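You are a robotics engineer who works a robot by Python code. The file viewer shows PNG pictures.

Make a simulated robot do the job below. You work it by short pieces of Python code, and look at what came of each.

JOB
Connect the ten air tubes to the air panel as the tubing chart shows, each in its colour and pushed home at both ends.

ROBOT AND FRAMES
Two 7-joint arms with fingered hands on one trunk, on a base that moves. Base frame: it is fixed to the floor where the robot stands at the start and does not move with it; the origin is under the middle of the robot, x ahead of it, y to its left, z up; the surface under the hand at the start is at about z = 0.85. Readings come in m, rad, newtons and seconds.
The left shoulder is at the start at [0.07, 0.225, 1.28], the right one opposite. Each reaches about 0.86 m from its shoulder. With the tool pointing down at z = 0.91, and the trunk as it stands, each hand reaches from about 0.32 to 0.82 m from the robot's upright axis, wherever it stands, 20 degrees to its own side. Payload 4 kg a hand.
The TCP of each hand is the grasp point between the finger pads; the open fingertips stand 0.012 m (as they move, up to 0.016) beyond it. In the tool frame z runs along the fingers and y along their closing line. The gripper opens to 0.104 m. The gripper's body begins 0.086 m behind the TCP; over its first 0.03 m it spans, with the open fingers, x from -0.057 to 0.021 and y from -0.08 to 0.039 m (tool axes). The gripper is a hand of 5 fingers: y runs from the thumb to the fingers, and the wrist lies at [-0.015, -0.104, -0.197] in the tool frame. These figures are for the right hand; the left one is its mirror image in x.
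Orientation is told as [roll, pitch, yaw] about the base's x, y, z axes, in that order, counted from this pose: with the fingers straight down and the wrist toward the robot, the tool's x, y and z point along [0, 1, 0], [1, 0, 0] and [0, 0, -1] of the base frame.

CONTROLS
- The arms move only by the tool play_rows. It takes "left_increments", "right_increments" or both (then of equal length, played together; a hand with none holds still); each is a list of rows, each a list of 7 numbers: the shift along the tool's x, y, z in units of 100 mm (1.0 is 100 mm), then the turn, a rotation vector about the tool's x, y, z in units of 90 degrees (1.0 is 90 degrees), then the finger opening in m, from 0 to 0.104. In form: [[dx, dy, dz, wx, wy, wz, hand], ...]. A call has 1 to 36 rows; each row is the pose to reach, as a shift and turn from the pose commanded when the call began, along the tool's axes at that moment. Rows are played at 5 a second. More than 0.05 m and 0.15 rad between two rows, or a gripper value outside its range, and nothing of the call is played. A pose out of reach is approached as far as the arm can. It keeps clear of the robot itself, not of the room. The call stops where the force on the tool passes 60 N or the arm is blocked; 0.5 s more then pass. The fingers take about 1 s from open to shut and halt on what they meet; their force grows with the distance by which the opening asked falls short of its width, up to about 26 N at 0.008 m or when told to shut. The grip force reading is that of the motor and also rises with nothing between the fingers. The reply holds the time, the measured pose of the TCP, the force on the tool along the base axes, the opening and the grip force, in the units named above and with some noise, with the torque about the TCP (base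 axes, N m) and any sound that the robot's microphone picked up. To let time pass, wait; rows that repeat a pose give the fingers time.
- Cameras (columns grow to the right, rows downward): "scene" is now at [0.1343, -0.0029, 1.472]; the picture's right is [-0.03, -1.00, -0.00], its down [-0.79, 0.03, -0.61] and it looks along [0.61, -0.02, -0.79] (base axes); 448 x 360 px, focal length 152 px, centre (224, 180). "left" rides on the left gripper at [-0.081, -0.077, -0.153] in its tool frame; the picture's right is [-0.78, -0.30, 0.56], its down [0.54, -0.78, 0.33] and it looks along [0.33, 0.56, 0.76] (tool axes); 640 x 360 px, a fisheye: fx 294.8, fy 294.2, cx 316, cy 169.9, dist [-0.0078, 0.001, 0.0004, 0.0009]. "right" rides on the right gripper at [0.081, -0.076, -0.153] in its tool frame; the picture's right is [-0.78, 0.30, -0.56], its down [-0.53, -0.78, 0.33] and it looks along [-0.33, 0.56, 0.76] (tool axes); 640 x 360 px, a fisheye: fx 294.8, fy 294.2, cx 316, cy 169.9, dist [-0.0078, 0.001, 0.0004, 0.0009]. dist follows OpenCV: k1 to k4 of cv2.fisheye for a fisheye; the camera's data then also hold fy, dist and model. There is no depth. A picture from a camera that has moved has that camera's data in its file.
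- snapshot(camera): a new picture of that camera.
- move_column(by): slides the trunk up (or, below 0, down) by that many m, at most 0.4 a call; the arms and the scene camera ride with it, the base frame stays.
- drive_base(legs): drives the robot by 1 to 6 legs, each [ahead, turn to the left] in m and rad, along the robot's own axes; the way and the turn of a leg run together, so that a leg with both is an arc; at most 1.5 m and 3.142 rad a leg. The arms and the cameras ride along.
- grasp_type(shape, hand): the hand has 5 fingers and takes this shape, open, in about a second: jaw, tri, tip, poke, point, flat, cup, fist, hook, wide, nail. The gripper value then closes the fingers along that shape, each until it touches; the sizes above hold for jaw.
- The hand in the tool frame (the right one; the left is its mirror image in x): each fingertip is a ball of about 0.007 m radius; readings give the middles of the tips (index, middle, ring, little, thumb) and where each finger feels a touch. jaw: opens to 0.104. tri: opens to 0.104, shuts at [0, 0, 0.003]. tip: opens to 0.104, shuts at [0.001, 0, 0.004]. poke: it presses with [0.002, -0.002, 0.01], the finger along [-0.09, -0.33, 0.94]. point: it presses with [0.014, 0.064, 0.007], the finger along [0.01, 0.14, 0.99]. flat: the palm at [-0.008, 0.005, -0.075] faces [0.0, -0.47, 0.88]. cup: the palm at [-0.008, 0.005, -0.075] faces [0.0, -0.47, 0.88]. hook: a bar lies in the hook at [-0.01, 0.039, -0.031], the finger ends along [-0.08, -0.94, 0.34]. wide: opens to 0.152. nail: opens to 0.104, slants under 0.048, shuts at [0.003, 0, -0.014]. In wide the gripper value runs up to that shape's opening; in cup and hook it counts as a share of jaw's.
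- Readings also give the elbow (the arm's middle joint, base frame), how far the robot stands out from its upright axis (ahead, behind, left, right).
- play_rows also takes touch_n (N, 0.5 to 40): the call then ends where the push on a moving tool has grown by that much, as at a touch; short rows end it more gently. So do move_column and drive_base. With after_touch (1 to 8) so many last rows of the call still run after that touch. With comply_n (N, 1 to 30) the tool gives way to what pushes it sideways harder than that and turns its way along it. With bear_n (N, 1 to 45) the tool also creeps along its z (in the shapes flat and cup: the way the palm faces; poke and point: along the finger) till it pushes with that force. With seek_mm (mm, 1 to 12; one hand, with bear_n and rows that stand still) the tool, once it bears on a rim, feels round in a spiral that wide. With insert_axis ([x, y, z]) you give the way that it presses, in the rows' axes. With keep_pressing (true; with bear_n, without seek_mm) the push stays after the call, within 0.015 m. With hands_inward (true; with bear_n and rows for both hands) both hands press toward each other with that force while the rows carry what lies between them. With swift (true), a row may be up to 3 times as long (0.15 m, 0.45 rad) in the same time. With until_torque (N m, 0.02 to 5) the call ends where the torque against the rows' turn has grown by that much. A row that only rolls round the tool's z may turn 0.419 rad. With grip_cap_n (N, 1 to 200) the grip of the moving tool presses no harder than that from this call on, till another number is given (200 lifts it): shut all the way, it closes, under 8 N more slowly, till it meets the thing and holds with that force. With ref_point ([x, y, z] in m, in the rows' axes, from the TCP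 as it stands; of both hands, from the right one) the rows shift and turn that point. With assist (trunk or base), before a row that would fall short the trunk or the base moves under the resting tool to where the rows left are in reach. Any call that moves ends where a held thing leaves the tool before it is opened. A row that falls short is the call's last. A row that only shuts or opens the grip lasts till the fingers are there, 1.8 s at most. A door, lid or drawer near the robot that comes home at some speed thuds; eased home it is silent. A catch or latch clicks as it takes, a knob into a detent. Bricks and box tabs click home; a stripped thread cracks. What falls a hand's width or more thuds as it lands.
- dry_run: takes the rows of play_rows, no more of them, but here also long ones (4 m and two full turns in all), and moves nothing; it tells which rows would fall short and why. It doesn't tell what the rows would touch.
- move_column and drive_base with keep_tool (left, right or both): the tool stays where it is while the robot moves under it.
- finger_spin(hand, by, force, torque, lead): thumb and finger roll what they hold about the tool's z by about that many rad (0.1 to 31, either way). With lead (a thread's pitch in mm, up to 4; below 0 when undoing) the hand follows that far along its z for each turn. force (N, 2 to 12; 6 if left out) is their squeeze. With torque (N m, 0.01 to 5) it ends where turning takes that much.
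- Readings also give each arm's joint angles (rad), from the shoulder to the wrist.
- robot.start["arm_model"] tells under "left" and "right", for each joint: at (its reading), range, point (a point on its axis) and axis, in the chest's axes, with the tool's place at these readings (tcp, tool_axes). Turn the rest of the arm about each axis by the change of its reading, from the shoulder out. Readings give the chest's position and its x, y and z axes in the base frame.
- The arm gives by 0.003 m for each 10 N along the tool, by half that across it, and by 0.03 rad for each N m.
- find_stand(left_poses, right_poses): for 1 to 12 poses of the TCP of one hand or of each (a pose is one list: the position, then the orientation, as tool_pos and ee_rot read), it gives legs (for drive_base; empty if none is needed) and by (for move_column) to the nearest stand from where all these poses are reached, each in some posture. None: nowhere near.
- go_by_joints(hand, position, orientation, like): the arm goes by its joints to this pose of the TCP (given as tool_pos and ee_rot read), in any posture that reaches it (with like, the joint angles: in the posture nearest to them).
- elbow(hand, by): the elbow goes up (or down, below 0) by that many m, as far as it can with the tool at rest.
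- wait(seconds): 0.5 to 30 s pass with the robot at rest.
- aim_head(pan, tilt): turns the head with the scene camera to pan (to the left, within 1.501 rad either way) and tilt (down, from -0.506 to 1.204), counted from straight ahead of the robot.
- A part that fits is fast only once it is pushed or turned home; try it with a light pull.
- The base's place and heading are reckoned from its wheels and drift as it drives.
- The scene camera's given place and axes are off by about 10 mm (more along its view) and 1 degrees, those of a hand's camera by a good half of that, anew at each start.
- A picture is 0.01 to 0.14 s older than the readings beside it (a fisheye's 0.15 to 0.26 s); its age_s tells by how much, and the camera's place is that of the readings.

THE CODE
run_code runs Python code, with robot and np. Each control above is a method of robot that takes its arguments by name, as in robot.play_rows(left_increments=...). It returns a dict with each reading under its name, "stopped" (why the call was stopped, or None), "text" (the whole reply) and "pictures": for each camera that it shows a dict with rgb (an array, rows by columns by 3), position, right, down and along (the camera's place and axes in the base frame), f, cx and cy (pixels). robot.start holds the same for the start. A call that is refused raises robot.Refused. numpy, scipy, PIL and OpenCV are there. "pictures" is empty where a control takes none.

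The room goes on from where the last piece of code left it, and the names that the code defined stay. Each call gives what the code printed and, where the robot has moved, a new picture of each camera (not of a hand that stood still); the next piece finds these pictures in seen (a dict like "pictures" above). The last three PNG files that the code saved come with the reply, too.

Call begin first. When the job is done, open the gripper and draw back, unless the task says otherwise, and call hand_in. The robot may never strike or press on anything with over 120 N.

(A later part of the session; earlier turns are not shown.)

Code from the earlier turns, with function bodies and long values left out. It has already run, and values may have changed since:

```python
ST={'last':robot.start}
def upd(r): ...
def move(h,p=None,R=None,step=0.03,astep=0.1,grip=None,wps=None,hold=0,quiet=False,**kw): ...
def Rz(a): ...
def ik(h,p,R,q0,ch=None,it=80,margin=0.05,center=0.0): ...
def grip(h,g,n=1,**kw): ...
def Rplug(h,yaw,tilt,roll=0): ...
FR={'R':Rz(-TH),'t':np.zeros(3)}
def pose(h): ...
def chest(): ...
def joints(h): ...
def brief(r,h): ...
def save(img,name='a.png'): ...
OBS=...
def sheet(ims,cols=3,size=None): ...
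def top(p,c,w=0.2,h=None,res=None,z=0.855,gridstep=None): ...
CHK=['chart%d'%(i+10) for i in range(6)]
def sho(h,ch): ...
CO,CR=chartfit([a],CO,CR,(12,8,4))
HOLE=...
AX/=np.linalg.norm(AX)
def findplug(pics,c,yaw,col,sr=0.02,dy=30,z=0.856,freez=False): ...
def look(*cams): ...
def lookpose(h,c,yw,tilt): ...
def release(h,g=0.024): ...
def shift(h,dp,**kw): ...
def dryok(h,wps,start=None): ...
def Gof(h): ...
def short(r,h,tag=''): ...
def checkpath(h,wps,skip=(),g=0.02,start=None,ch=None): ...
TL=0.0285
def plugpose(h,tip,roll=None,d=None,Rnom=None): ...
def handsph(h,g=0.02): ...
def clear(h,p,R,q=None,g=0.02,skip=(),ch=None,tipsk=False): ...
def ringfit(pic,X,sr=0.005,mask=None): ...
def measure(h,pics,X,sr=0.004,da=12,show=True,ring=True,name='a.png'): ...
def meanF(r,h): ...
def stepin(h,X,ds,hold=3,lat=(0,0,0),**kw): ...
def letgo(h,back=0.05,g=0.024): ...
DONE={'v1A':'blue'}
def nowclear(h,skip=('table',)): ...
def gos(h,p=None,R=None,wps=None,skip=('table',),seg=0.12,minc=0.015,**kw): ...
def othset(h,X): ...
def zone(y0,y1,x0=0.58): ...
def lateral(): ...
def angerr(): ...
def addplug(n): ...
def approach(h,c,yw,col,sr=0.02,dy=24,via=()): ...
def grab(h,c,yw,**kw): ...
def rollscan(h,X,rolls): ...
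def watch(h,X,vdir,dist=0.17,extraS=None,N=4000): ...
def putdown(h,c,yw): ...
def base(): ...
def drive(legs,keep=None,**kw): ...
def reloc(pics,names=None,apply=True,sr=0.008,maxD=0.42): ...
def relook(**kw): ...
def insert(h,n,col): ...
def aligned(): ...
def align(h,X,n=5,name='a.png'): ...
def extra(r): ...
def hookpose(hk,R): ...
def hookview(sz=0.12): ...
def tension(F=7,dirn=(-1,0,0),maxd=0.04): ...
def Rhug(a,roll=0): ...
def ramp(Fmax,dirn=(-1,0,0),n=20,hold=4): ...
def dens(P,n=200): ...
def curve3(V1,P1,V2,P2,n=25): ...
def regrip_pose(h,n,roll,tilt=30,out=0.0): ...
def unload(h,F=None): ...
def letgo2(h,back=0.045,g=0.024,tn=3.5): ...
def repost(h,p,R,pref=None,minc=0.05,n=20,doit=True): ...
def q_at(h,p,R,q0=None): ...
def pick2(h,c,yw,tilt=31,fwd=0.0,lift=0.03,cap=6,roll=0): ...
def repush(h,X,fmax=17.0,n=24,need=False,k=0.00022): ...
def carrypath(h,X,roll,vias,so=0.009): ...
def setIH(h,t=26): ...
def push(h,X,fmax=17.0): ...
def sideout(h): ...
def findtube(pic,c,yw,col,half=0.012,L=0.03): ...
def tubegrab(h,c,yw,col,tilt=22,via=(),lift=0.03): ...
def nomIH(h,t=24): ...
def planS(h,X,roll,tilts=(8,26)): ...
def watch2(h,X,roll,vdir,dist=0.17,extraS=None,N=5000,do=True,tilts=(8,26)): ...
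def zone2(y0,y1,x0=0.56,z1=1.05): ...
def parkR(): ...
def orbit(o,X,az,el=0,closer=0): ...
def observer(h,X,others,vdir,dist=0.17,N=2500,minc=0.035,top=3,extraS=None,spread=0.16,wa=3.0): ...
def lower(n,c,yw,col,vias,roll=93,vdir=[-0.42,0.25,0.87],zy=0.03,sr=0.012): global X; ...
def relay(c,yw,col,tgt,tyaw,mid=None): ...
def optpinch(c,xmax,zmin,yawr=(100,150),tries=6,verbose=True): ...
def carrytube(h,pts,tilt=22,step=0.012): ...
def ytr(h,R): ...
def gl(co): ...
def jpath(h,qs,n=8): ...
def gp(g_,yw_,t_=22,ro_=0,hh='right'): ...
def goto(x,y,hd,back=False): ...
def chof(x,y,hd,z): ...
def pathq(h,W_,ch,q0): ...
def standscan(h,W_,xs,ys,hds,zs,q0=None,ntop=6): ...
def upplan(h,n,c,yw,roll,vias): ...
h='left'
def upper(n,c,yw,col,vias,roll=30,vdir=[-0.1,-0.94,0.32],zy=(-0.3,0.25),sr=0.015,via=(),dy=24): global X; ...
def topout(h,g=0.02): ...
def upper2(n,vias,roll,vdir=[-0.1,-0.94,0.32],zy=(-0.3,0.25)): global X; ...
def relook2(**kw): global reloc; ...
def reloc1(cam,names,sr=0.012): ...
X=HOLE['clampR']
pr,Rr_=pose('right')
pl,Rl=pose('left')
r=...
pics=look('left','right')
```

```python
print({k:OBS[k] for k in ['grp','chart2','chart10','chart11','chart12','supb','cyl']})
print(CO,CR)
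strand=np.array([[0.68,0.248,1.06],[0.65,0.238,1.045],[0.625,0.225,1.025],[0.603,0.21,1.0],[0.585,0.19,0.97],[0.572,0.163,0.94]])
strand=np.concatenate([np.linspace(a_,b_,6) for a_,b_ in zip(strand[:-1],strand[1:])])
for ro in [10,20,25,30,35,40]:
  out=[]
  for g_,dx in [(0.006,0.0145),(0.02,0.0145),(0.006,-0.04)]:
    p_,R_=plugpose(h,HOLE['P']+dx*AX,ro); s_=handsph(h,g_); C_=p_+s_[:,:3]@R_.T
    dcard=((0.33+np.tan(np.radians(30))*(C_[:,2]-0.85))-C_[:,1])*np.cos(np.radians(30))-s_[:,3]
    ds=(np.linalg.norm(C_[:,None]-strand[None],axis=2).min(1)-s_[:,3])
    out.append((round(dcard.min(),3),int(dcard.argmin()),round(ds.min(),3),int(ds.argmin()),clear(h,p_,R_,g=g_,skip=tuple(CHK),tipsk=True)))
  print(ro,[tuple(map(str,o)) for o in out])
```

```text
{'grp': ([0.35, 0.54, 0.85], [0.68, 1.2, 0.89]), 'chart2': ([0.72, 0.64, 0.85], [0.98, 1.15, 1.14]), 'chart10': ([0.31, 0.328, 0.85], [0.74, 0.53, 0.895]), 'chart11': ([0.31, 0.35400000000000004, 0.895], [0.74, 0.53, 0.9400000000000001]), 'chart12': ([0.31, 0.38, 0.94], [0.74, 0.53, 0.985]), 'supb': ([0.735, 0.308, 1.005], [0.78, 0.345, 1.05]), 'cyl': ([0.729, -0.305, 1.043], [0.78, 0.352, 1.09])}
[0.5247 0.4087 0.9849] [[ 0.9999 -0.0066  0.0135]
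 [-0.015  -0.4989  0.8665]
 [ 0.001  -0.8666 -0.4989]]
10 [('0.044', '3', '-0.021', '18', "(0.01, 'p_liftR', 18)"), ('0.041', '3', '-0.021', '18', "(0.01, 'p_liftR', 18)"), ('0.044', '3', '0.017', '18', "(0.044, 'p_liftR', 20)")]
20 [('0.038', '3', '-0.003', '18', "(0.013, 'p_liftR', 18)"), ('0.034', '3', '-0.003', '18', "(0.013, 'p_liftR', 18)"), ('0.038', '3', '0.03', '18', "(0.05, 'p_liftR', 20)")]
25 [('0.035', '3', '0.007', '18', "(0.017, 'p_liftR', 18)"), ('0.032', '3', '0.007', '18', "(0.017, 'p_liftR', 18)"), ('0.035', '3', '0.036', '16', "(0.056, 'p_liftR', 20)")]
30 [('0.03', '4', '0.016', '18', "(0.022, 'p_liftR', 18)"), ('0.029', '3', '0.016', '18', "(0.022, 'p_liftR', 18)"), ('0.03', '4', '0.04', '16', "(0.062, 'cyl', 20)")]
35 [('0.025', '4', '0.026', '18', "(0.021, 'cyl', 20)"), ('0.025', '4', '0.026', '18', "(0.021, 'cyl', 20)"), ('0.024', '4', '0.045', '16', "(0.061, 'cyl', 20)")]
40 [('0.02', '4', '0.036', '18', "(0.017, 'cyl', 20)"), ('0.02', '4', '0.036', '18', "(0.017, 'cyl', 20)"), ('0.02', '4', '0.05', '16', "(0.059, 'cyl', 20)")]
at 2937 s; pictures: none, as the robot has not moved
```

```python
for k_ in list(CHK): OBS.pop(k_,None)
CHK=[]
for i_ in range(18):
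    z0=0.85+0.015*i_; OBS['chartb%d'%i_]=([0.31,0.328+np.tan(np.radians(30))*(z0-0.85),z0],[0.74,0.53,z0+0.015]); CHK.append('chartb%d'%i_)
OBS['v12l']=([0.55,0.02,0.875],[0.68,0.2,0.98]); OBS['v12u']=([0.59,0.05,0.98],[0.68,0.222,1.05]); OBS['v3u2']=([0.58,-0.122,0.97],[0.68,-0.10,1.05])
h='right'; nomIH(h,28); c_=np.array([0.367,-0.236,0.856]); Rg=Rplug(h,50,32)
RA=[lookpose(h,c_,50,30),(c_-Rg@Gof(h),Rg),gp([0.385,-0.15,0.89],65,30),gp([0.39,0.08,0.89],70,30),gp([0.42,0.19,0.89],40,30),gp([0.48,0.21,0.88],5,30),gp([0.48,0.21,0.856],5,30)]
res=standscan(h,RA,[-0.12,-0.05],[0.0,0.12,0.24],[-15,0,15,30],[1.30,1.38],q0=np.array([0.5,0.6,-1.0,1.7,0.2,-0.9,2.0]))
h='left'; PV=[([0.56,0.265,0.93],0,25),([0.64,0.282,0.935],0,32)]
LA=upplan(h,'P',(0.48,0.21),5,32,PV)
res=standscan(h,LA,[-0.12,-0.05,0.02],[-0.08,0.02,0.12],[-10,5,20],[1.30,1.38],q0=np.array([0.5,0.1,-0.5,1.7,-0.5,-1.2,2.0]))
```

```text
0.13 (-0.12, 0.24, 0, 1.3) [-0.06  1.51 -0.69  1.68  0.04 -0.24  2.32] [ 0.52 -0.27 -0.64  0.97 -0.69 -1.55  2.36]
0.06 (-0.05, 0.24, 0, 1.38) [-0.62  1.19 -0.13  1.6  -0.16 -0.16  2.2 ] [ 0.28 -0.32 -0.53  0.97 -0.94 -1.4   2.45]
0.43 (0.02, -0.08, -10, 1.38) [-0.36  0.03 -0.02  1.96 -0.76 -1.38  2.1 ] [ 0.47  0.33  0.27  1.11  0.1  -1.25  1.64]
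0.41 (0.02, -0.08, 5, 1.38) [-0.17  0.02 -0.27  1.81 -0.79 -1.4   2.06] [ 0.75  0.14  0.    0.75  0.04 -1.11  1.67]
0.39 (-0.05, -0.08, -10, 1.3) [-0.11  0.01  0.03  2.02 -0.73 -1.57  1.85] [ 0.79  0.31  0.34  0.88 -0.06 -1.3   1.56]
0.37 (0.02, -0.08, 5, 1.3) [-0.14 -0.01 -0.26  2.04 -0.8  -1.57  1.86] [ 0.76  0.12  0.07  1.01 -0.01 -1.36  1.63]
0.32 (-0.05, 0.02, -10, 1.38) [-0.08 -0.08 -0.19  1.71 -0.89 -1.51  2.18] [ 0.74  0.18  0.2   0.76 -0.11 -1.12  1.78]
0.32 (0.02, 0.02, -10, 1.38) [-0.28 -0.08 -0.24  1.88 -0.95 -1.52  2.22] [ 0.45  0.16  0.19  1.22 -0.05 -1.31  1.79]
at 2937 s; pictures: none, as the robot has not moved
```

```python
for tgt,ty in [((0.43,0.10),25),((0.43,0.05),35)]:
    print(tgt,ty); h='right'; nomIH(h,28)
    RA=[lookpose(h,c_,50,30),(c_-Rg@Gof(h),Rg),gp([0.385,-0.15,0.89],60,30),gp([tgt[0]-0.03,tgt[1]-0.03,0.89],55,30),gp([*tgt,0.88],ty,30),gp([*tgt,0.856],ty,30)]
    res=standscan(h,RA,[-0.15,-0.08],[0.0,0.1,0.2],[-10,5,20],[1.30,1.38],q0=np.array([0.5,0.6,-1.0,1.7,0.2,-0.9,2.0]),ntop=3)
    h='left'; PV=[([0.50,0.24,0.92],10,15),([0.58,0.275,0.935],0,28),([0.64,0.282,0.935],0,32)]
    LA=upplan(h,'P',tgt,ty,32,PV)
    res=standscan(h,LA,[-0.05,0.02],[-0.28,-0.18,-0.08],[0,15,30],[1.32,1.40],q0=np.array([0.0,0.1,-0.2,1.9,-0.8,-1.3,2.0]),ntop=3)
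```

```text
(0.43, 0.1) 25
0.34 (-0.08, 0.2, -10, 1.3) [ 0.15  1.3  -0.74  1.82  0.38 -0.44  1.75] [ 0.22 -0.02 -0.79  1.55 -0.6  -1.39  1.95]
0.34 (-0.15, 0.2, -10, 1.3) [ 0.42  1.13 -0.85  1.63  0.61 -0.52  1.46] [ 0.42 -0.07 -0.8   1.29 -0.5  -1.32  2.  ]
0.32 (-0.15, 0.1, 5, 1.3) [-0.09  1.37 -0.62  1.97  0.05 -0.66  2.26] [ 0.37 -0.08 -0.7   1.32 -0.61 -1.46  2.11]
0.19 (0.02, -0.18, 0, 1.32) [-0.24 -0.21 -0.19  2.01 -1.07 -1.68  2.12] [ 0.77  0.33  0.24  0.84  0.09 -1.25  1.44]
0.15 (0.02, -0.18, 0, 1.4) [-0.25 -0.18 -0.16  1.77 -1.02 -1.54  2.33] [ 0.83  0.36  0.15  0.45  0.15 -0.93  1.44]
0.12 (0.02, -0.08, 0, 1.4) [-0.2  -0.28 -0.36  1.62 -1.12 -1.67  2.49] [ 0.66  0.21  0.09  0.82  0.04 -1.1   1.65]
(0.43, 0.05) 35
0.53 (-0.15, 0.1, 5, 1.3) [-0.09  1.37 -0.62  1.97  0.05 -0.66  2.26] [ 0.31  0.13 -0.7   1.52 -0.44 -1.35  1.96]
0.44 (-0.08, 0.1, 5, 1.38) [-0.45  1.18 -0.43  1.89 -0.33 -0.6   2.41] [ 0.06  0.05 -0.61  1.47 -0.69 -1.15  2.03]
0.41 (-0.15, 0.0, 20, 1.38) [-0.5   1.14 -0.41  1.95 -0.32 -0.85  2.54] [ 0.22  0.01 -0.51  1.26 -0.68 -1.23  2.16]
0.11 (0.02, -0.18, 0, 1.4) [-0.14 -0.3  -0.22  1.61 -1.11 -1.7   2.52] [ 0.83  0.36  0.14  0.45  0.16 -0.93  1.44]
0.07 (0.02, -0.18, 0, 1.32) [-0.15 -0.34 -0.27  1.85 -1.2  -1.84  2.31] [ 0.77  0.33  0.24  0.84  0.09 -1.25  1.44]
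0.05 (0.02, -0.08, 0, 1.4) [-0.05 -0.35 -0.44  1.39 -1.07 -1.87  2.74] [ 0.66  0.22  0.06  0.82  0.07 -1.1   1.67]
at 2937 s; pictures: none, as the robot has not moved
```

```python
for tgt,ty in [((0.46,0.12),5),((0.46,0.08),0)]:
    print(tgt,ty); h='right'; nomIH(h,28)
    RA=[lookpose(h,c_,50,30),(c_-Rg@Gof(h),Rg),gp([0.385,-0.15,0.89],60,30),gp([tgt[0]-0.06,tgt[1]-0.02,0.89],50,30),gp([*tgt,0.88],ty,30),gp([*tgt,0.856],ty,30)]
    res=standscan(h,RA,[-0.15,-0.08],[0.1,0.17],[-5,5,15],[1.30,1.38],q0=np.array([0.5,0.6,-1.0,1.7,0.2,-0.9,2.0]),ntop=3)
    h='left'; PV=[([0.51,0.24,0.92],5,15),([0.58,0.275,0.935],0,28),([0.64,0.282,0.935],0,32)]
    LA=upplan(h,'P',tgt,ty,32,PV)
    res=standscan(h,LA,[-0.03,0.03],[-0.15,-0.08,0.0],[-10,0,10],[1.32,1.40],q0=np.array([0.0,0.1,-0.2,1.9,-0.8,-1.3,2.0]),ntop=4)
```

```text
(0.46, 0.12) 5
0.25 (-0.15, 0.17, 5, 1.3) [-0.05  1.51 -0.73  1.82 -0.04 -0.44  2.47] [ 0.48 -0.15 -0.56  1.11 -0.67 -1.57  2.31]
0.19 (-0.15, 0.17, 15, 1.38) [-0.79  1.1   0.07  1.64 -0.15 -0.31  2.26] [ 0.36 -0.14 -0.26  1.01 -0.86 -1.37  2.39]
0.19 (-0.08, 0.17, 5, 1.38) [-0.6   1.26 -0.29  1.75 -0.42 -0.4   2.58] [ 0.25 -0.21 -0.48  1.1  -0.88 -1.42  2.41]
0.37 (0.03, -0.15, 0, 1.4) [-0.32 -0.03 -0.2   1.86 -0.88 -1.33  2.13] [ 0.7   0.32  0.12  0.71  0.15 -1.04  1.53]
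0.36 (0.03, -0.15, -10, 1.4) [-0.43 -0.05 -0.04  1.94 -0.85 -1.31  2.17] [ 0.47  0.46  0.29  0.94  0.24 -1.13  1.54]
0.34 (0.03, -0.15, 0, 1.32) [-0.32 -0.06 -0.21  2.11 -0.87 -1.5   1.93] [ 0.68  0.3   0.2   1.    0.09 -1.32  1.51]
0.33 (-0.03, -0.15, -10, 1.32) [-0.24 -0.07 -0.    2.07 -0.81 -1.5   1.91] [ 0.75  0.43  0.36  0.79  0.06 -1.23  1.46]
(0.46, 0.08) 0
0.3 (-0.15, 0.17, 5, 1.3) [-0.05  1.51 -0.73  1.82 -0.04 -0.44  2.47] [ 0.46 -0.1  -0.52  1.15 -0.66 -1.61  2.33]
0.23 (-0.08, 0.17, 5, 1.38) [-0.6   1.26 -0.29  1.75 -0.42 -0.4   2.58] [ 0.23 -0.17 -0.43  1.15 -0.87 -1.45  2.41]
0.22 (-0.15, 0.1, 15, 1.38) [-0.54  1.28 -0.38  1.79 -0.36 -0.59  2.68] [ 0.47 -0.18 -0.34  0.82 -0.81 -1.44  2.55]
0.37 (0.03, -0.15, -10, 1.4) [-0.44 -0.03 -0.14  1.94 -0.89 -1.32  2.18] [ 0.47  0.46  0.27  0.94  0.25 -1.13  1.55]
0.37 (0.03, -0.15, 0, 1.4) [-0.33 -0.03 -0.29  1.86 -0.9  -1.33  2.13] [ 0.7   0.32  0.11  0.71  0.16 -1.04  1.53]
0.35 (0.03, -0.15, 0, 1.32) [-0.33 -0.05 -0.31  2.1  -0.9  -1.49  1.93] [ 0.68  0.31  0.19  1.    0.11 -1.32  1.52]
0.34 (-0.03, -0.15, -10, 1.32) [-0.25 -0.06 -0.1   2.07 -0.84 -1.5   1.91] [ 0.75  0.44  0.35  0.79  0.07 -1.23  1.47]
at 2937 s; pictures: none, as the robot has not moved
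```

```python
r=gos('left',np.array([0.36,0.02,1.34]),Rplug('left',-65,35,25),seg=0.3); brief(r,'left')
r=gos('right',*gp([0.46,-0.52,1.30],85,30,10),seg=0.3); brief(r,'right'); print(ST['last']['left_elbow'],ST['last']['right_elbow'])
r=goto(-0.14,0.14,7); print(nowclear('left'),nowclear('right'))
r=upd(robot.move_column(by=1.32-chest()[0][2])); upd(robot.aim_head(pan=-0.25,tilt=0.65)); print(nowclear('left'),nowclear('right')); brief(r,'left'); brief(r,'right')
```

```text
left t 2939.3 pos [0.3594 0.0219 1.3413] rpy [-34.8  25.   25.4] F [-0.7 -0.  -0.2] gap 0.0184 gf 0.0 q [-0.29  1.12  1.05  2.39  1.73 -1.82  1.45] stop None 
right t 2940.9 pos [ 0.4591 -0.5179  1.2868] rpy [30.   9.8 -5.3] F [1.1 0.2 1. ] gap 0.0246 gf 0.0 q [ 1.09  1.16 -0.87  2.12  1.43 -1.23  1.09] stop None 
[0.0782, 0.2922, 1.3001] [0.3612, -0.7319, 1.3692]
base [-0.1255  0.149   5.5236  1.4245] None 
(0.244, 'chartb17', 2) (0.292, 'v4u', 2)
(0.162, 'chartb17', 2) (0.213, 'v4u', 2)
left t 2954.6 pos [0.1597 0.5113 1.2362] rpy [-34.8  25.1  37.2] F [1.  1.  0.1] gap 0.0184 gf 0.0 q [-0.29  1.12  1.04  2.39  1.72 -1.81  1.45] stop None 
right t 2954.6 pos [0.3702 0.0047 1.1824] rpy [30.  10.   6.7] F [0.4 0.5 0.4] gap 0.0246 gf 0.1 q [ 1.09  1.16 -0.87  2.12  1.43 -1.23  1.09] stop None
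at 2956 s; pictures: scene, right, left
```

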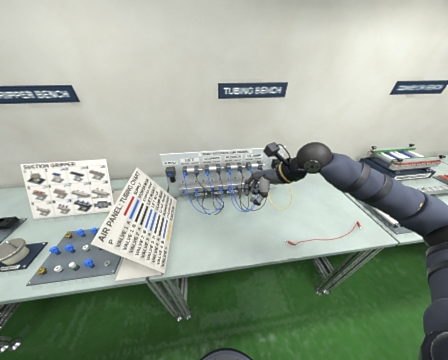

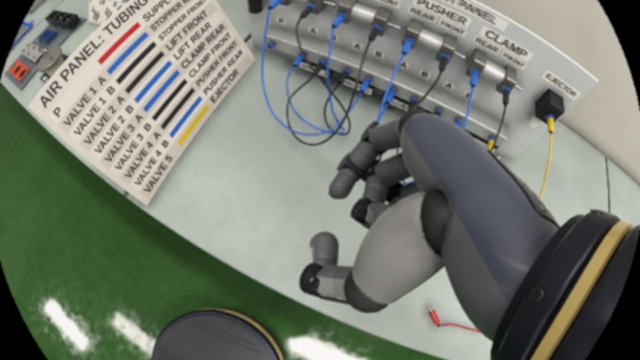

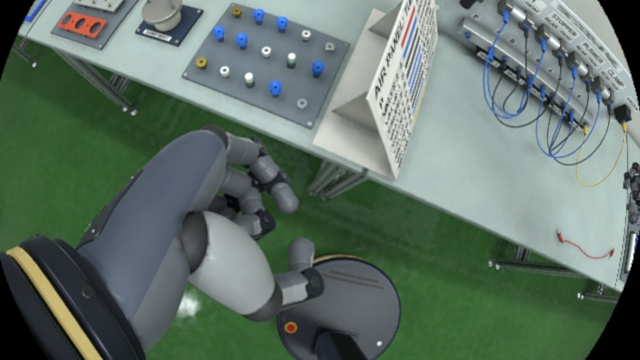

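```python
h='right'; grip(h,0.024,2)
c_,yw_=approach(h,(0.367,-0.236),50,'red',sr=0.03,via=[gp([0.36,-0.22,1.02],60,30)])
nomIH(h,28); Rg=Rplug(h,yw_,32)
RA=[(c_-Rg@Gof(h)-[0,0,0.004],Rg),gp([0.39,-0.15,0.89],65,30),gp([0.40,0.08,0.89],55,30),gp([0.46,0.10,0.88],3,30),gp([0.46,0.10,0.856],3,30)]
print(dryok(h,RA),checkpath(h,RA,('table',),g=0.006))
o=pathq(h,[pose(h)]+RA,chest(),joints(h)); print(np.array([np.r_[q_,e_] for q_,e_ in o]).round(2))
```

```text
plug red [ 0.3711 -0.2402  0.856 ] 54.3 ncc 0.868
right t 2961.6 pos [ 0.3411 -0.2663  0.8917] rpy [ 29.7   0.1 -39.7] F [ 0.  -0.8  1.1] gap 0.0246 gf 0.1 q [ 0.54  1.52 -1.45  1.88 -0.27 -0.53  2.73] stop None 
(True, 'every row is in reach') ((0.08, 'v12l', 2), 0.0, array([ 0.4 , -0.18, -0.52,  1.13, -0.75, -1.57,  2.35]))
[[ 0.25  1.52 -1.15  1.88 -0.25 -0.52  2.69  0.  ]
 [ 0.21  1.29 -1.05  1.67 -0.31 -0.43  2.6   0.  ]
 [ 0.28  1.27 -1.07  1.76 -0.12 -0.47  2.34  0.  ]
 [ 0.37  1.24 -1.09  1.83  0.06 -0.52  2.1   0.  ]
 [ 0.36  1.05 -1.04  1.91  0.03 -0.8   2.06  0.  ]
 [ 0.36  0.81 -1.01  1.91 -0.03 -1.05  2.02  0.  ]
 [ 0.37  0.55 -1.    1.84 -0.14 -1.24  1.99  0.  ]
 [ 0.35  0.34 -0.9   1.7  -0.3  -1.45  2.1   0.  ]
 [ 0.38  0.12 -0.8   1.5  -0.45 -1.6   2.22  0.  ]
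 [ 0.46 -0.08 -0.69  1.21 -0.58 -1.7   2.39  0.  ]
 [ 0.45 -0.11 -0.66  1.13 -0.62 -1.62  2.42  0.  ]]
at 2962 s; pictures: scene, right, a.png
```

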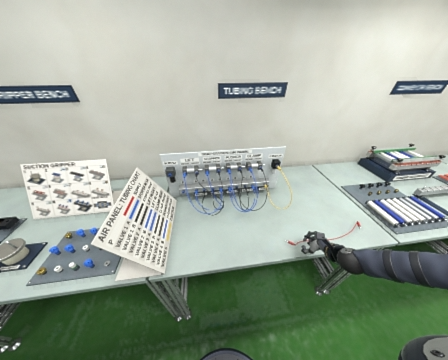

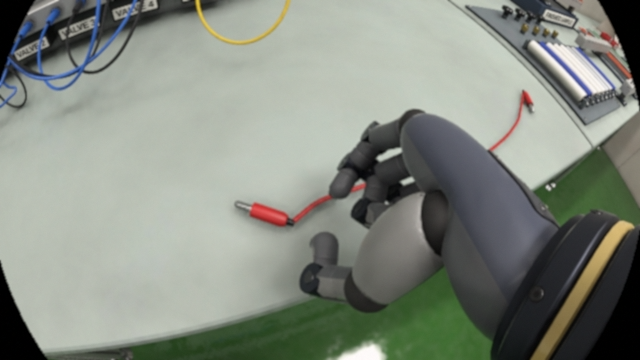

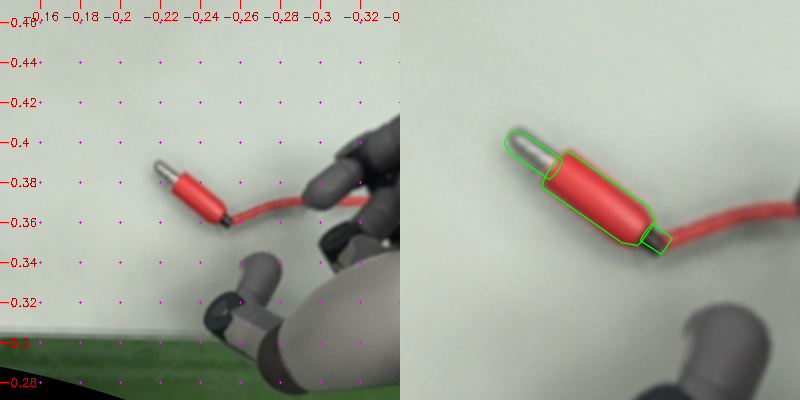

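```python
if pick2(h,c_,51,tilt=32,cap=5):
    r=gos(h,wps=[gp([0.40,-0.15,0.89],65,30),gp([0.42,0.085,0.89],55,30),gp([0.47,0.10,0.88],3,30)],step=0.02,astep=0.08,seg=0.3); brief(r,h)
    r=move(h,*gp([0.47,0.10,0.855],3,30),step=0.004,touch_n=2,quiet=True); short(r,h)
pics=look('left','right','scene'); save(sheet(pics[:2],1),'b.png')
```

```text
down G [ 0.3699 -0.2394  0.8576] F [-0.6 -0.2  1.5] gap 0.0243 gf 0.1 touch  [-, [-0.0023, -0.022, -0.0068]] STOP stopped in row 6 (right hand): the force on the tool changed by as muc
shut G [ 0.372  -0.2395  0.8577] F [-0.2 -0.4  3.4] gap 0.006 gf 5.0 touch  [[0.002, 0.0051, -0.0128], [0.003, -0.0092, -0.0123]] 
8mm G [ 0.3708 -0.2385  0.8653] F [0.6 0.6 0.7] gap 0.0051 gf 2.6 touch  [[0.0035, 0.0038, -0.0134], [0.0016, -0.0068, -0.0136]] 
lift G [ 0.3711 -0.2384  0.8858] F [-0.3 -0.4 -1.3] gap 0.0051 gf 3.2 touch  [[0.0038, 0.0039, -0.0128], [0.0018, -0.007, -0.0121]] 
right t 2978.1 pos [0.4765 0.0992 0.8675] rpy [ 29.9   0.1 -86.8] F [-0.4  0.2  0.1] gap 0.0053 gf 2.9 q [ 0.78  0.12 -1.26  1.17  0.05 -1.78  2.75] stop None 
 G [0.4697 0.1002 0.8583] F [-0.1 -0.2  0.9] gap 0.0053 gf 3.1 touch  [[0.003, 0.0043, -0.0136], [0.0029, -0.0082, -0.014]] STOP stopped in row 7 (right hand): the force on the tool changed by as muc
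at 2981 s; pictures: scene, right, b.png
```

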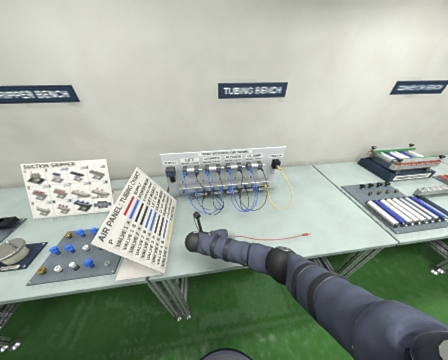

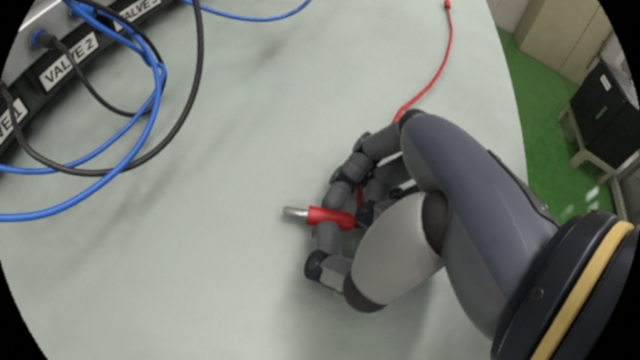

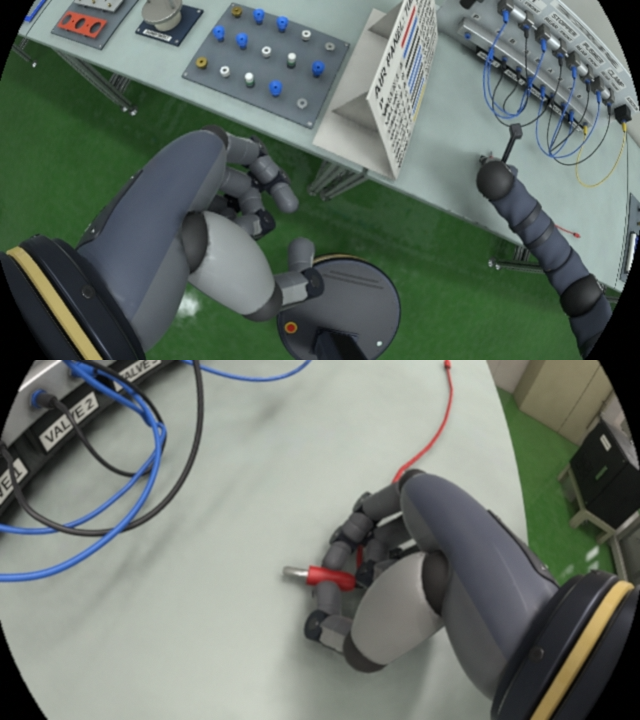

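```python
release(h); r=shift(h,[-0.01,0,0.05],step=0.008,touch_n=3,quiet=True); short(r,h)
r=gos(h,wps=[gp([0.42,-0.02,1.02],45,30),gp([0.38,-0.12,1.15],80,30,10)],seg=0.3); brief(r,h)
pics=look('left','right'); save(top(pics[1],[0.48,-0.05],0.8,0.45,0.0008,gridstep=0.05),'c.png')
```

```text
G [0.4595 0.1002 0.9079] F [-0.3  0.1 -0.2] gap 0.025 gf 0.0 touch None 
right t 2991.0 pos [ 0.3777 -0.1162  1.1368] rpy [30.1  9.9 -9.8] F [-0.2  0.3 -1.1] gap 0.025 gf 0.0 q [ 1.02  1.52 -1.03  2.11  1.43 -0.92  1.11] stop None
at 2992 s; pictures: scene, right, c.png
```

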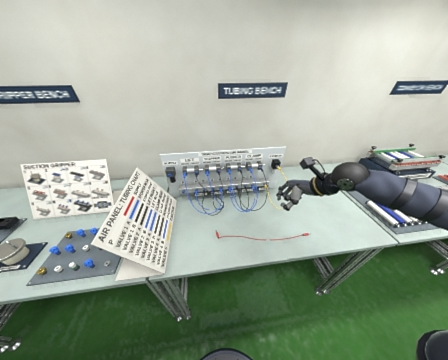

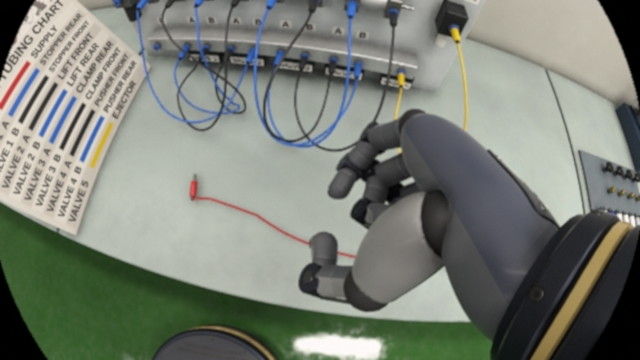

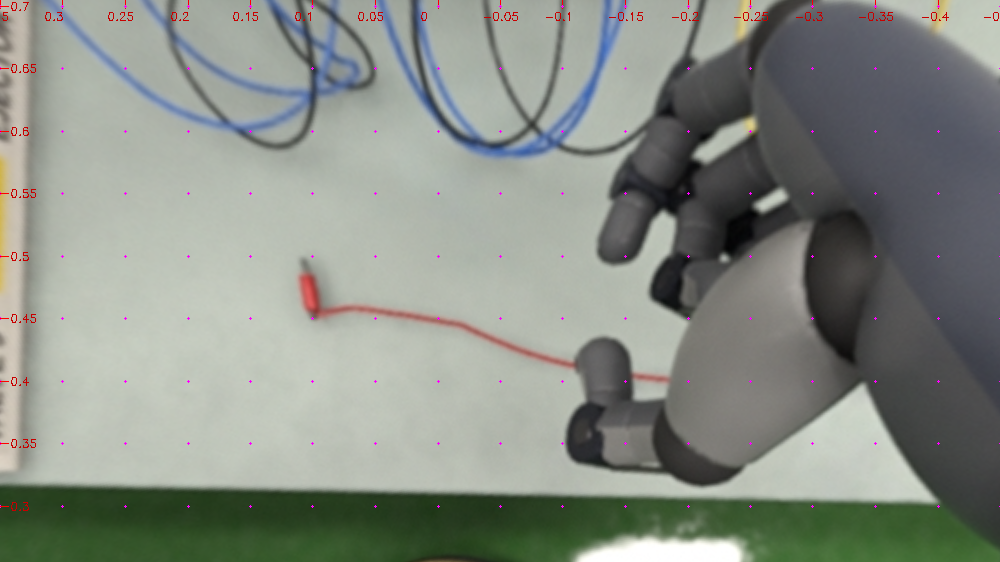

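```python
r=goto(0.03,-0.11,0); r=upd(robot.move_column(by=1.35-chest()[0][2])); upd(robot.aim_head(pan=0.3,tilt=0.8)); print(nowclear('left'),nowclear('right')); brief(r,'left')
h='left'; W_=[(np.array([0.52,0.20,1.10]),Rplug('left',-25,42,25))]; print(dryok(h,W_),checkpath(h,W_)); r=gos(h,wps=W_,seg=0.3); brief(r,h)
reloc1('left',['P','supply'],0.015)
```

```text
base [ 0.0385 -0.1128  0.2624  1.3217] None 
(0.199, 'chartb17', 22) (0.161, 'yl2', 2)
left t 3000.2 pos [0.3551 0.2217 1.2641] rpy [-34.8  25.1  32. ] F [-0.1  0.7 -0.9] gap 0.0184 gf 0.1 q [-0.29  1.12  1.04  2.39  1.72 -1.82  1.45] stop None 
(True, 'every row is in reach') ((0.072, 'v12u', 2), 0.0, array([ 0.09,  1.19, -0.2 ,  2.29,  0.73, -1.28,  2.3 ]))
left t 3004.1 pos [0.5202 0.1992 1.1014] rpy [-42.3  24.8  65. ] F [ 0.4 -0.1 -0.1] gap 0.0184 gf 0.0 q [ 0.06  1.16 -0.17  2.29  0.72 -1.29  2.28] stop None 
P 0.79 [ 16.7 -10.4  -0. ]
supply 0.85 [19.  -4.6  0. ]
at 3005 s; pictures: scene, right, left
```

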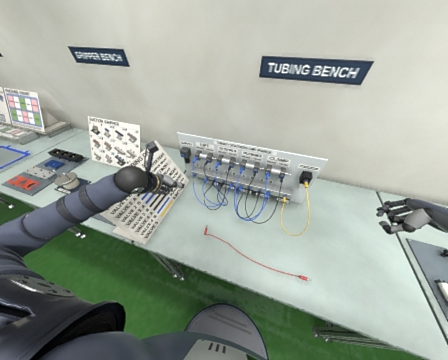

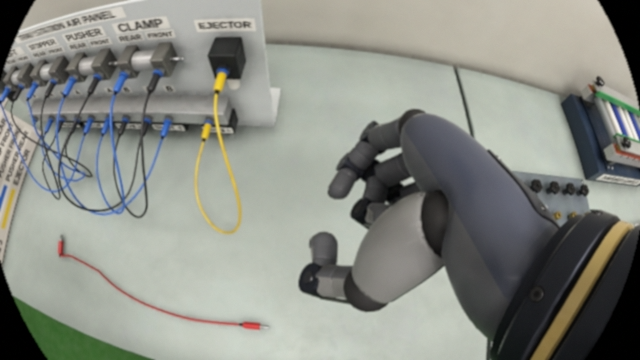

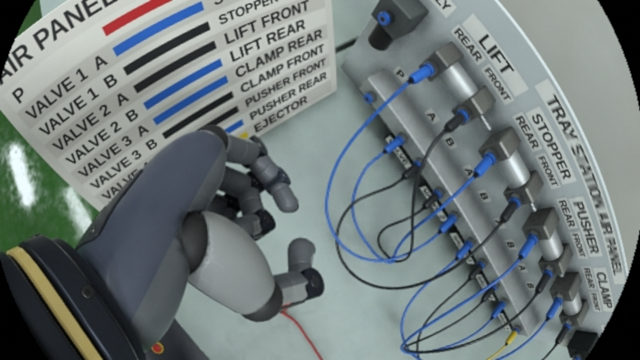

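```python
print(TL,AX)
def reloc3(rings,plugs,sr=0.012,apply=True,thr=0.8):
    A_=[];B_=[]; P_={c:look(c) for c in set([r_[0] for r_ in rings]+[r_[0] for r_ in plugs])}
    for cam,n in rings:
        p_=P_[cam]; X_=HOLE[n]; Y,mx=ringfit(p_,X_,sr); v=Y-p_['position']; Y=p_['position']+v*(X_[2]-p_['position'][2])/v[2]; print(n,round(mx,2),((Y-X_)*1000).round(1))
        if mx>thr: A_.append(X_); B_.append(Y)
    for cam,n in plugs:
        X_=HOLE[n]+(0.0148-TL)*AX; c,yw,s,ims=findplug(P_[cam],X_,0,DONE[n],sr=max(sr,0.01),dy=6,z=X_[2]); print(n,((c-X_)*1000).round(1))
        if s>0.6: A_.append(X_); B_.append(c)
    A_=np.array(A_)[:,:2]; B_=np.array(B_)[:,:2]; a0,b0=A_.mean(0),B_.mean(0); H=(B_-b0).T@(A_-a0); th=np.arctan2(H[0,1]-H[1,0],H[0,0]+H[1,1]) if np.ptp(A_[:,1])>0.2 else 0
    Rr=Rz(th); print('rot',np.degrees(th).round(2),'shift',((a0-b0)*1000).round(1))
    if apply: FR['t']=Rr@(FR['t']-np.r_[b0,0])+np.r_[a0,0]; FR['R']=Rr@FR['R']
reloc3([('left','P'),('left','supply')],[('right','v5'),('right','ejector')],0.015,thr=0.75)
reloc3([('left','P'),('left','supply')],[('right','v5'),('right','ejector')],0.006); print(base())
pics=look('left','right'); save(top(pics[1],[0.48,-0.05],0.8,0.45,0.0008,gridstep=0.05),'c.png')
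```

```text
0.0285 [ 1.    -0.008  0.   ]
P 0.79 [ 16.7 -10.4   0. ]
supply 0.83 [18.9 -4.8  0. ]
plug yellow [ 0.7136 -0.2338  0.9307] -1.3 ncc 0.949
v5 [11.5 -5.2  0. ]
plug yellow [ 0.7126 -0.2897  1.0604] 2.7 ncc 0.967
ejector [10.9 -6.7  0. ]
rot 0.69 shift [-14.5   6.8]
P 0.93 [ 2.9 -3.4  0. ]
supply 0.93 [3.  2.1 0. ]
plug yellow [ 0.7022 -0.2271  0.9307] -0.8 ncc 0.948
v5 [ 0.   1.4 -0. ]
plug yellow [ 0.7018 -0.2831  1.0604] 3.5 ncc 0.968
ejector [ 0.1 -0.1  0. ]
rot 0.3 shift [-1.5 -0. ]
[ 0.0241 -0.1166  1.2003  1.3489]
at 3007 s; pictures: scene, c.png
```

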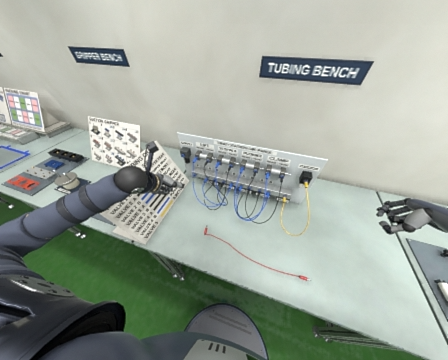

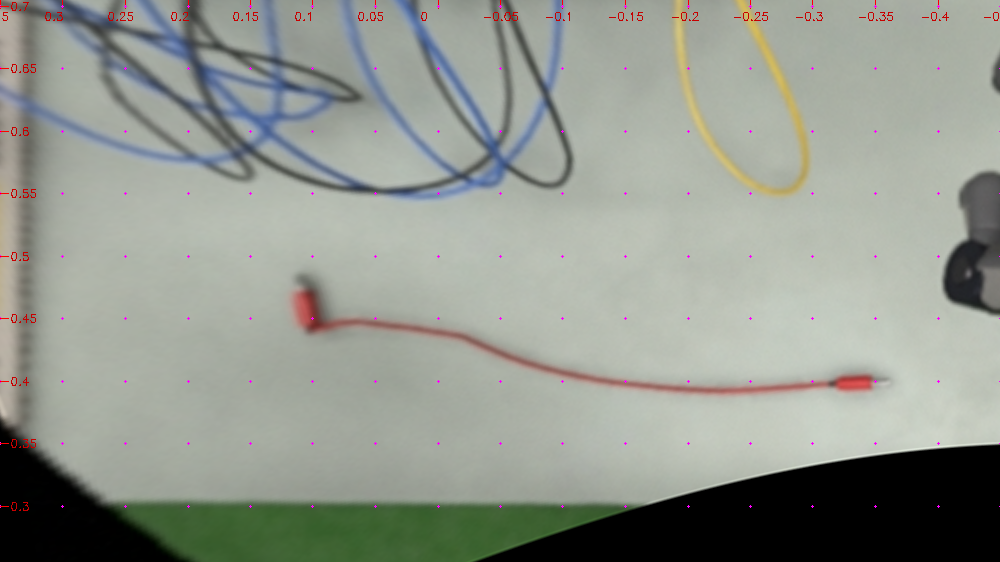

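```python
grip(h,0.024,2); X=HOLE['P']
c_,yw_=approach(h,(0.458,0.106),12,'red',sr=0.012,via=[(np.array([0.44,0.13,1.0]),Rplug('left',-5,32,10))])
PV=[([0.45,0.25,0.90],0,10),([0.50,0.275,0.92],0,25),([0.62,0.282,0.935],0,32)]
Rg=Rplug(h,yw_,32); pg=c_-Rg@Gof(h); nomIH(h,26)
W_=[(pg-[0,0,0.004],Rg)]+carrypath(h,X,32,PV)+[plugpose(h,X+0.02*AX,32)]; ok,t=dryok(h,W_); cp=checkpath(h,W_[:-1],('table',),g=0.006); print(t,cp)
o=pathq(h,[pose(h)]+W_,chest(),joints(h)); print(np.array([np.r_[q_,e_] for q_,e_ in o]).round(2))
```

```text
ik warn 0.0127 [-0.07  0.15 -0.61  1.98 -0.76 -1.93  2.3 ]
plug red [0.4568 0.102  0.856 ] 11.7 ncc 0.847
left t 3011.6 pos [0.4172 0.0977 0.8922] rpy [-30.    0.1 102.1] F [-0.3  0.3  0.4] gap 0.024 gf 0.0 q [-0.05  0.2  -0.66  1.9  -0.69 -1.9   2.42] stop None 
every row is in reach ((0.019, 'chartb5', 4), 0.0, array([ 0.61,  0.31,  0.03,  1.06,  0.18, -1.31,  1.63]))
[[-0.22 -0.1  -0.38  1.91 -0.98 -1.63  2.17  0.  ]
 [-0.11 -0.1  -0.32  1.63 -0.96 -1.48  2.31  0.  ]
 [-0.19 -0.01 -0.22  1.83 -0.78 -1.43  2.11  0.  ]
 [-0.24  0.09 -0.08  1.97 -0.55 -1.4   1.92  0.  ]
 [-0.28  0.2   0.08  2.05 -0.28 -1.39  1.76  0.  ]
 [-0.09  0.26  0.23  1.92  0.1  -1.48  1.64  0.  ]
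 [ 0.11  0.29  0.2   1.73  0.15 -1.5   1.63  0.  ]
 [ 0.3   0.3   0.17  1.51  0.19 -1.48  1.62  0.  ]
 [ 0.52  0.29  0.1   1.2   0.16 -1.37  1.6   0.  ]
 [ 0.61  0.29  0.07  1.06  0.15 -1.32  1.6   0.  ]
 [ 0.73  0.28  0.05  0.86  0.13 -1.24  1.59  0.  ]]
at 3012 s; pictures: scene, left, a.png
```

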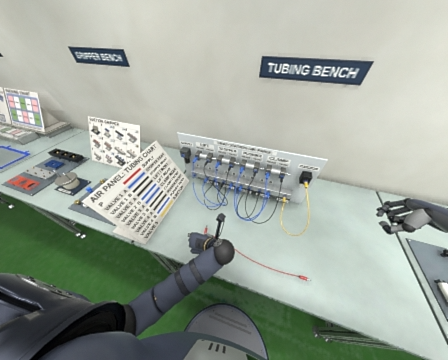

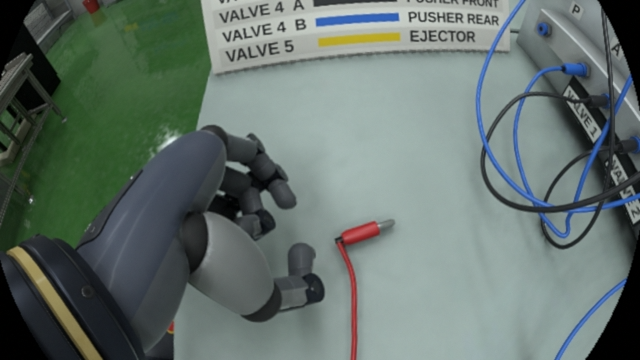

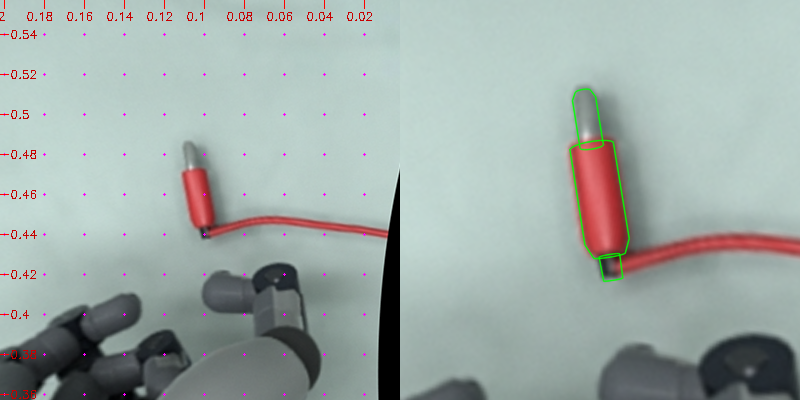

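```python
if pick2(h,c_,yw_,tilt=32,cap=5,fwd=0.001):
    setIH(h,26); W_=carrypath(h,X,32,PV)[:2]; r=gos(h,wps=W_,step=0.02,astep=0.1,seg=0.3,minc=0.012); brief(r,h)
pics=look('left','right'); save(sheet(pics,1),'b.png')
```

```text
down G [0.4586 0.1026 0.858 ] F [ 1.   0.2 -0.1] gap 0.0241 gf 0.1 touch  [-, [0.0022, -0.0232, -0.0079]] STOP stopped in row 5 (left hand): the force on the tool changed by as much
shut G [0.459  0.1031 0.8576] F [-0.7  0.1  2.9] gap 0.0057 gf 5.1 touch  [[-0.0039, 0.004, -0.0138], [-0.0031, -0.0086, -0.0129]] 
8mm G [0.4595 0.1032 0.8648] F [-0.2  0.  -0.2] gap 0.0051 gf 4.9 touch  [[-0.0027, 0.0044, -0.0122], [-0.003, -0.0073, -0.0139]] 
lift G [0.4584 0.1032 0.8872] F [ 0.  -0.3  0. ] gap 0.005 gf 5.4 touch  [[-0.0029, 0.0039, -0.0118], [-0.0032, -0.0073, -0.0129]] 
left t 3022.5 pos [0.477  0.2735 0.9092] rpy [-26.2  25.   90.2] F [-0.3 -0.3 -0.4] gap 0.0038 gf 4.9 q [-0.12  0.67 -0.07  1.92  0.32 -1.39  2.07] stop None
at 3023 s; pictures: scene, left, b.png
```

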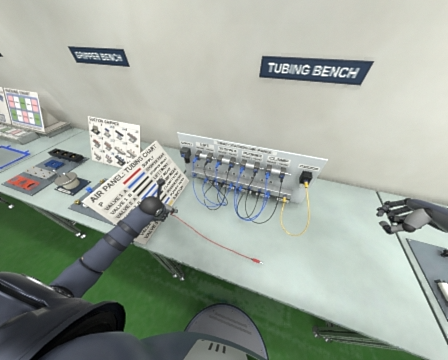

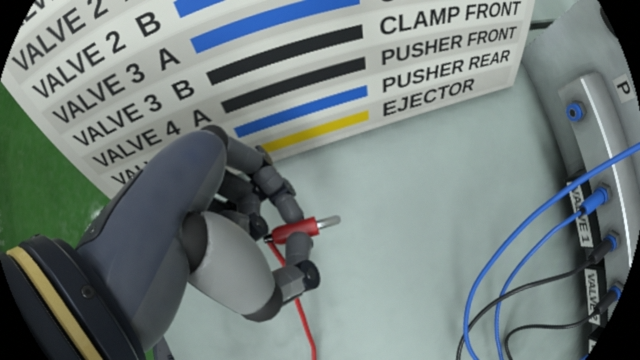

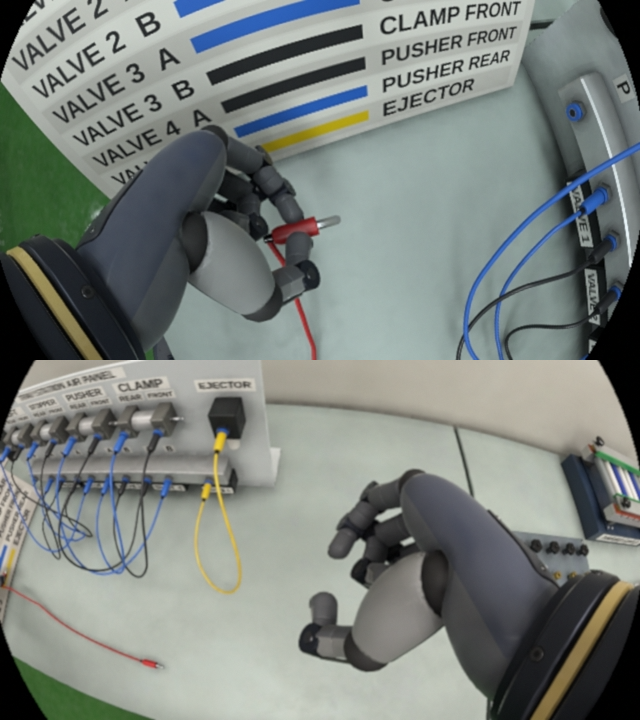

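```python
W_=carrypath(h,X,32,PV,so=0.012)
print(checkpath(h,W_[2:],('table',),g=0.006))
r=move(h,wps=W_[2:],step=0.012,astep=0.06,touch_n=3,quiet=True); short(r,h); brief(r,h)
pics=look('left','right'); save(sheet(pics,1),'b.png')
for vd in ([-0.25,-0.85,0.45],[-0.45,-0.85,0.25]):
    print(vd); ob=watch2(h,X,32,vd,0.2,extraS=zone2(-0.2,0.22,0.54),tilts=(20,32),N=10000,do=False)
```

```text
((0.02, 'chartb5', 4), 0.0, array([ 0.62,  0.44, -0.2 ,  1.06,  0.37, -1.28,  1.76]))
 G [0.6822 0.2843 0.9333] F [ 0.6 -0.5 -0.8] gap 0.0038 gf 4.7 touch  [[-0.0016, 0.002, -0.0108], [-0.0027, -0.0083, -0.0111]] 
left t 3031.8 pos [0.686  0.2771 0.9217] rpy [-26.   31.7  89.7] F [ 0.6 -0.5 -0.8] gap 0.0038 gf 4.7 q [ 0.62  0.46 -0.24  1.06  0.39 -1.27  1.79] stop None 
[-0.25, -0.85, 0.45]
obs 2.47 [0.5292 0.1596 1.0605] [-0.19 -0.8   0.56] 0.326 [ 0.95 -0.17 -1.01  0.92  1.52 -1.19  2.39] 0.029
obs 2.78 [0.5402 0.1576 1.0897] [-0.14 -0.77  0.62] 0.337 [ 1.04 -0.19 -1.    0.84  1.58 -1.27  2.42] 0.031
obs 3.14 [0.4719 0.2048 1.0238] [-0.54 -0.78  0.33] 0.332 [ 0.5  -0.16 -0.99  1.24  1.11 -0.67  2.56] 0.029
[-0.45, -0.85, 0.25]
obs 2.56 [0.453  0.1825 0.9257] [-0.6  -0.76  0.27] 0.335 [ 0.42 -0.16 -1.02  1.18  0.71 -0.69  2.32] 0.028
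obs 2.58 [0.48   0.1809 0.9574] [-0.54 -0.76  0.37] 0.338 [ 0.45 -0.19 -0.95  1.24  0.59 -0.85  2.52] 0.034
obs 2.66 [0.6602 0.1319 1.1   ] [-0.53 -0.8   0.29] 0.336 [ 1.04 -0.02 -1.51  1.14 -0.97 -0.26  0.58] 0.034
at 3032 s; pictures: scene, left, b.png
```

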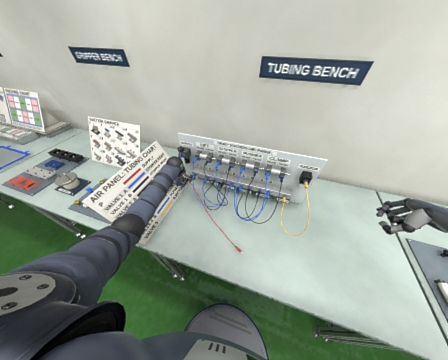

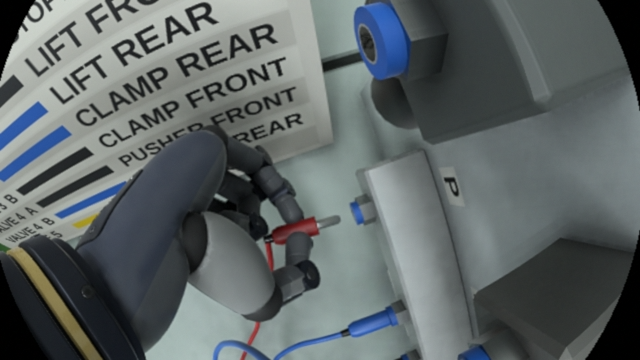

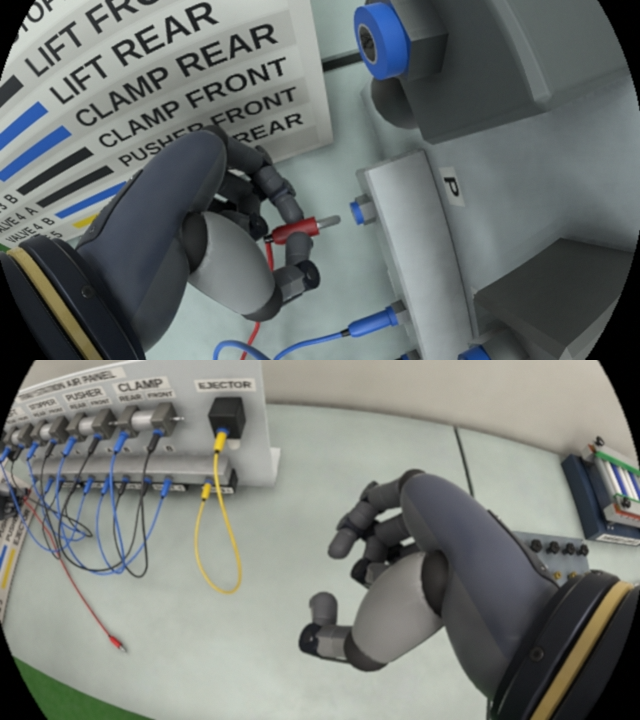

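```python
for b_ in [(0.024,-0.117,1,1.35),(0.09,-0.11,12,1.35),(0.12,-0.10,18,1.35),(0.12,-0.10,10,1.35),(0.15,-0.09,20,1.35)]:
    ch_=chof(*b_); p_,R_=plugpose(h,X+0.015*AX,32); q_,e_=ik(h,p_,R_,joints(h),ch=ch_,it=40,center=0.0); print(b_,q_.round(2),round(e_,4),sho('right',ch_).round(3),clear(h,p_,R_,q_,0.006,ch=ch_,tipsk=True))
print(nowclear('right'),pose('right')[0])
```

```text
(0.024, -0.117, 1, 1.35) [ 0.73  0.42 -0.26  0.89  0.38 -1.21  1.75] 0.0 [ 0.098 -0.341  1.35 ] (0.02, 'chartb5', 4)
(0.09, -0.11, 12, 1.35) [ 0.68  0.3  -0.36  1.06  0.34 -1.28  1.78] 0.0 [ 0.205 -0.316  1.35 ] (0.02, 'chartb5', 4)
(0.12, -0.1, 18, 1.35) [ 0.67  0.21 -0.43  1.11  0.31 -1.31  1.79] 0.0 [ 0.256 -0.292  1.35 ] (0.02, 'chartb5', 4)
(0.12, -0.1, 10, 1.35) [ 0.54  0.37 -0.33  1.29  0.35 -1.36  1.84] 0.0 [ 0.228 -0.309  1.35 ] (0.02, 'chartb5', 4)
(0.15, -0.09, 20, 1.35) [ 0.6   0.22 -0.45  1.25  0.29 -1.36  1.82] 0.0001 [ 0.292 -0.278  1.35 ] (0.02, 'chartb5', 4)
(0.16, 'yl2', 2) [ 0.5059 -0.4189  1.1631]
at 3032 s; pictures: none, as the robot has not moved
```

```python
shift(h,[-0.025,0,0],step=0.007,quiet=True,touch_n=3)
pr,Rr_=pose('right'); gos('right',np.array([0.40,-0.42,1.20]),Rr_)
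r=drive([[0.097,np.radians(17)]],keep='left',touch_n=4); brief(r,h); brief(r,'right'); print(nowclear('left'),nowclear('right'))
a=look(h); print(ringfit(a,X,0.008)[0]-X)
for vd in ([-0.2,-0.85,0.48],[-0.45,-0.85,0.25]):
    print(vd); ob=watch2(h,X,32,vd,0.2,extraS=zone2(-0.2,0.22,0.54),tilts=(20,32),N=12000,do=False)
```

```text
base [ 0.119  -0.1019 17.9818  1.3492] None 
left t 3039.4 pos [0.6611 0.2749 0.921 ] rpy [-26.   32.1  89.5] F [-0.  -0.5 -0.1] gap 0.0045 gf 5.0 q [ 0.52  0.31 -0.43  1.37  0.33 -1.4   1.85] stop None 
right t 3039.4 pos [ 0.5659 -0.2844  1.2016] rpy [30.1 10.1  2.7] F [ 0.3  1.4 -0.1] gap 0.025 gf 0.0 q [ 0.99  1.93 -0.97  2.41  1.65 -0.79  1.06] stop None 
(0.023, 'chartb5', 4) (0.137, 'yl2', 2)
[ 0.0006 -0.0079  0.0013]
[-0.2, -0.85, 0.48]
obs 2.54 [0.6919 0.1928 1.1419] [-0.16 -0.83  0.54] 0.328 [ 1.28  0.39 -1.56  1.29 -0.27  0.46  0.35] 0.031
obs 2.66 [0.5096 0.1794 1.0184] [-0.35 -0.75  0.56] 0.324 [ 0.34  0.03 -0.73  1.79  0.62 -1.36  2.84] 0.028
obs 2.76 [0.4934 0.1856 1.0201] [-0.39 -0.73  0.56] 0.324 [ 0.35  0.09 -0.81  1.81  0.64 -1.24  2.78] 0.034
[-0.45, -0.85, 0.25]
obs 2.6 [0.5018 0.1962 0.9616] [-0.55 -0.77  0.32] 0.334 [-0.09 -0.25 -0.57  1.71  0.13 -0.93  2.7 ] 0.038
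obs 2.72 [0.6606 0.1285 1.1164] [-0.57 -0.76  0.33] 0.334 [ 0.79  0.5  -1.36  1.77 -1.16 -0.53  1.06] 0.03
obs 2.86 [0.7022 0.1085 1.121 ] [-0.5  -0.75  0.43] 0.339 [ 0.94  0.49 -1.4   1.82 -0.5  -0.76  0.49] 0.035
at 3040 s; pictures: scene, right, left
```

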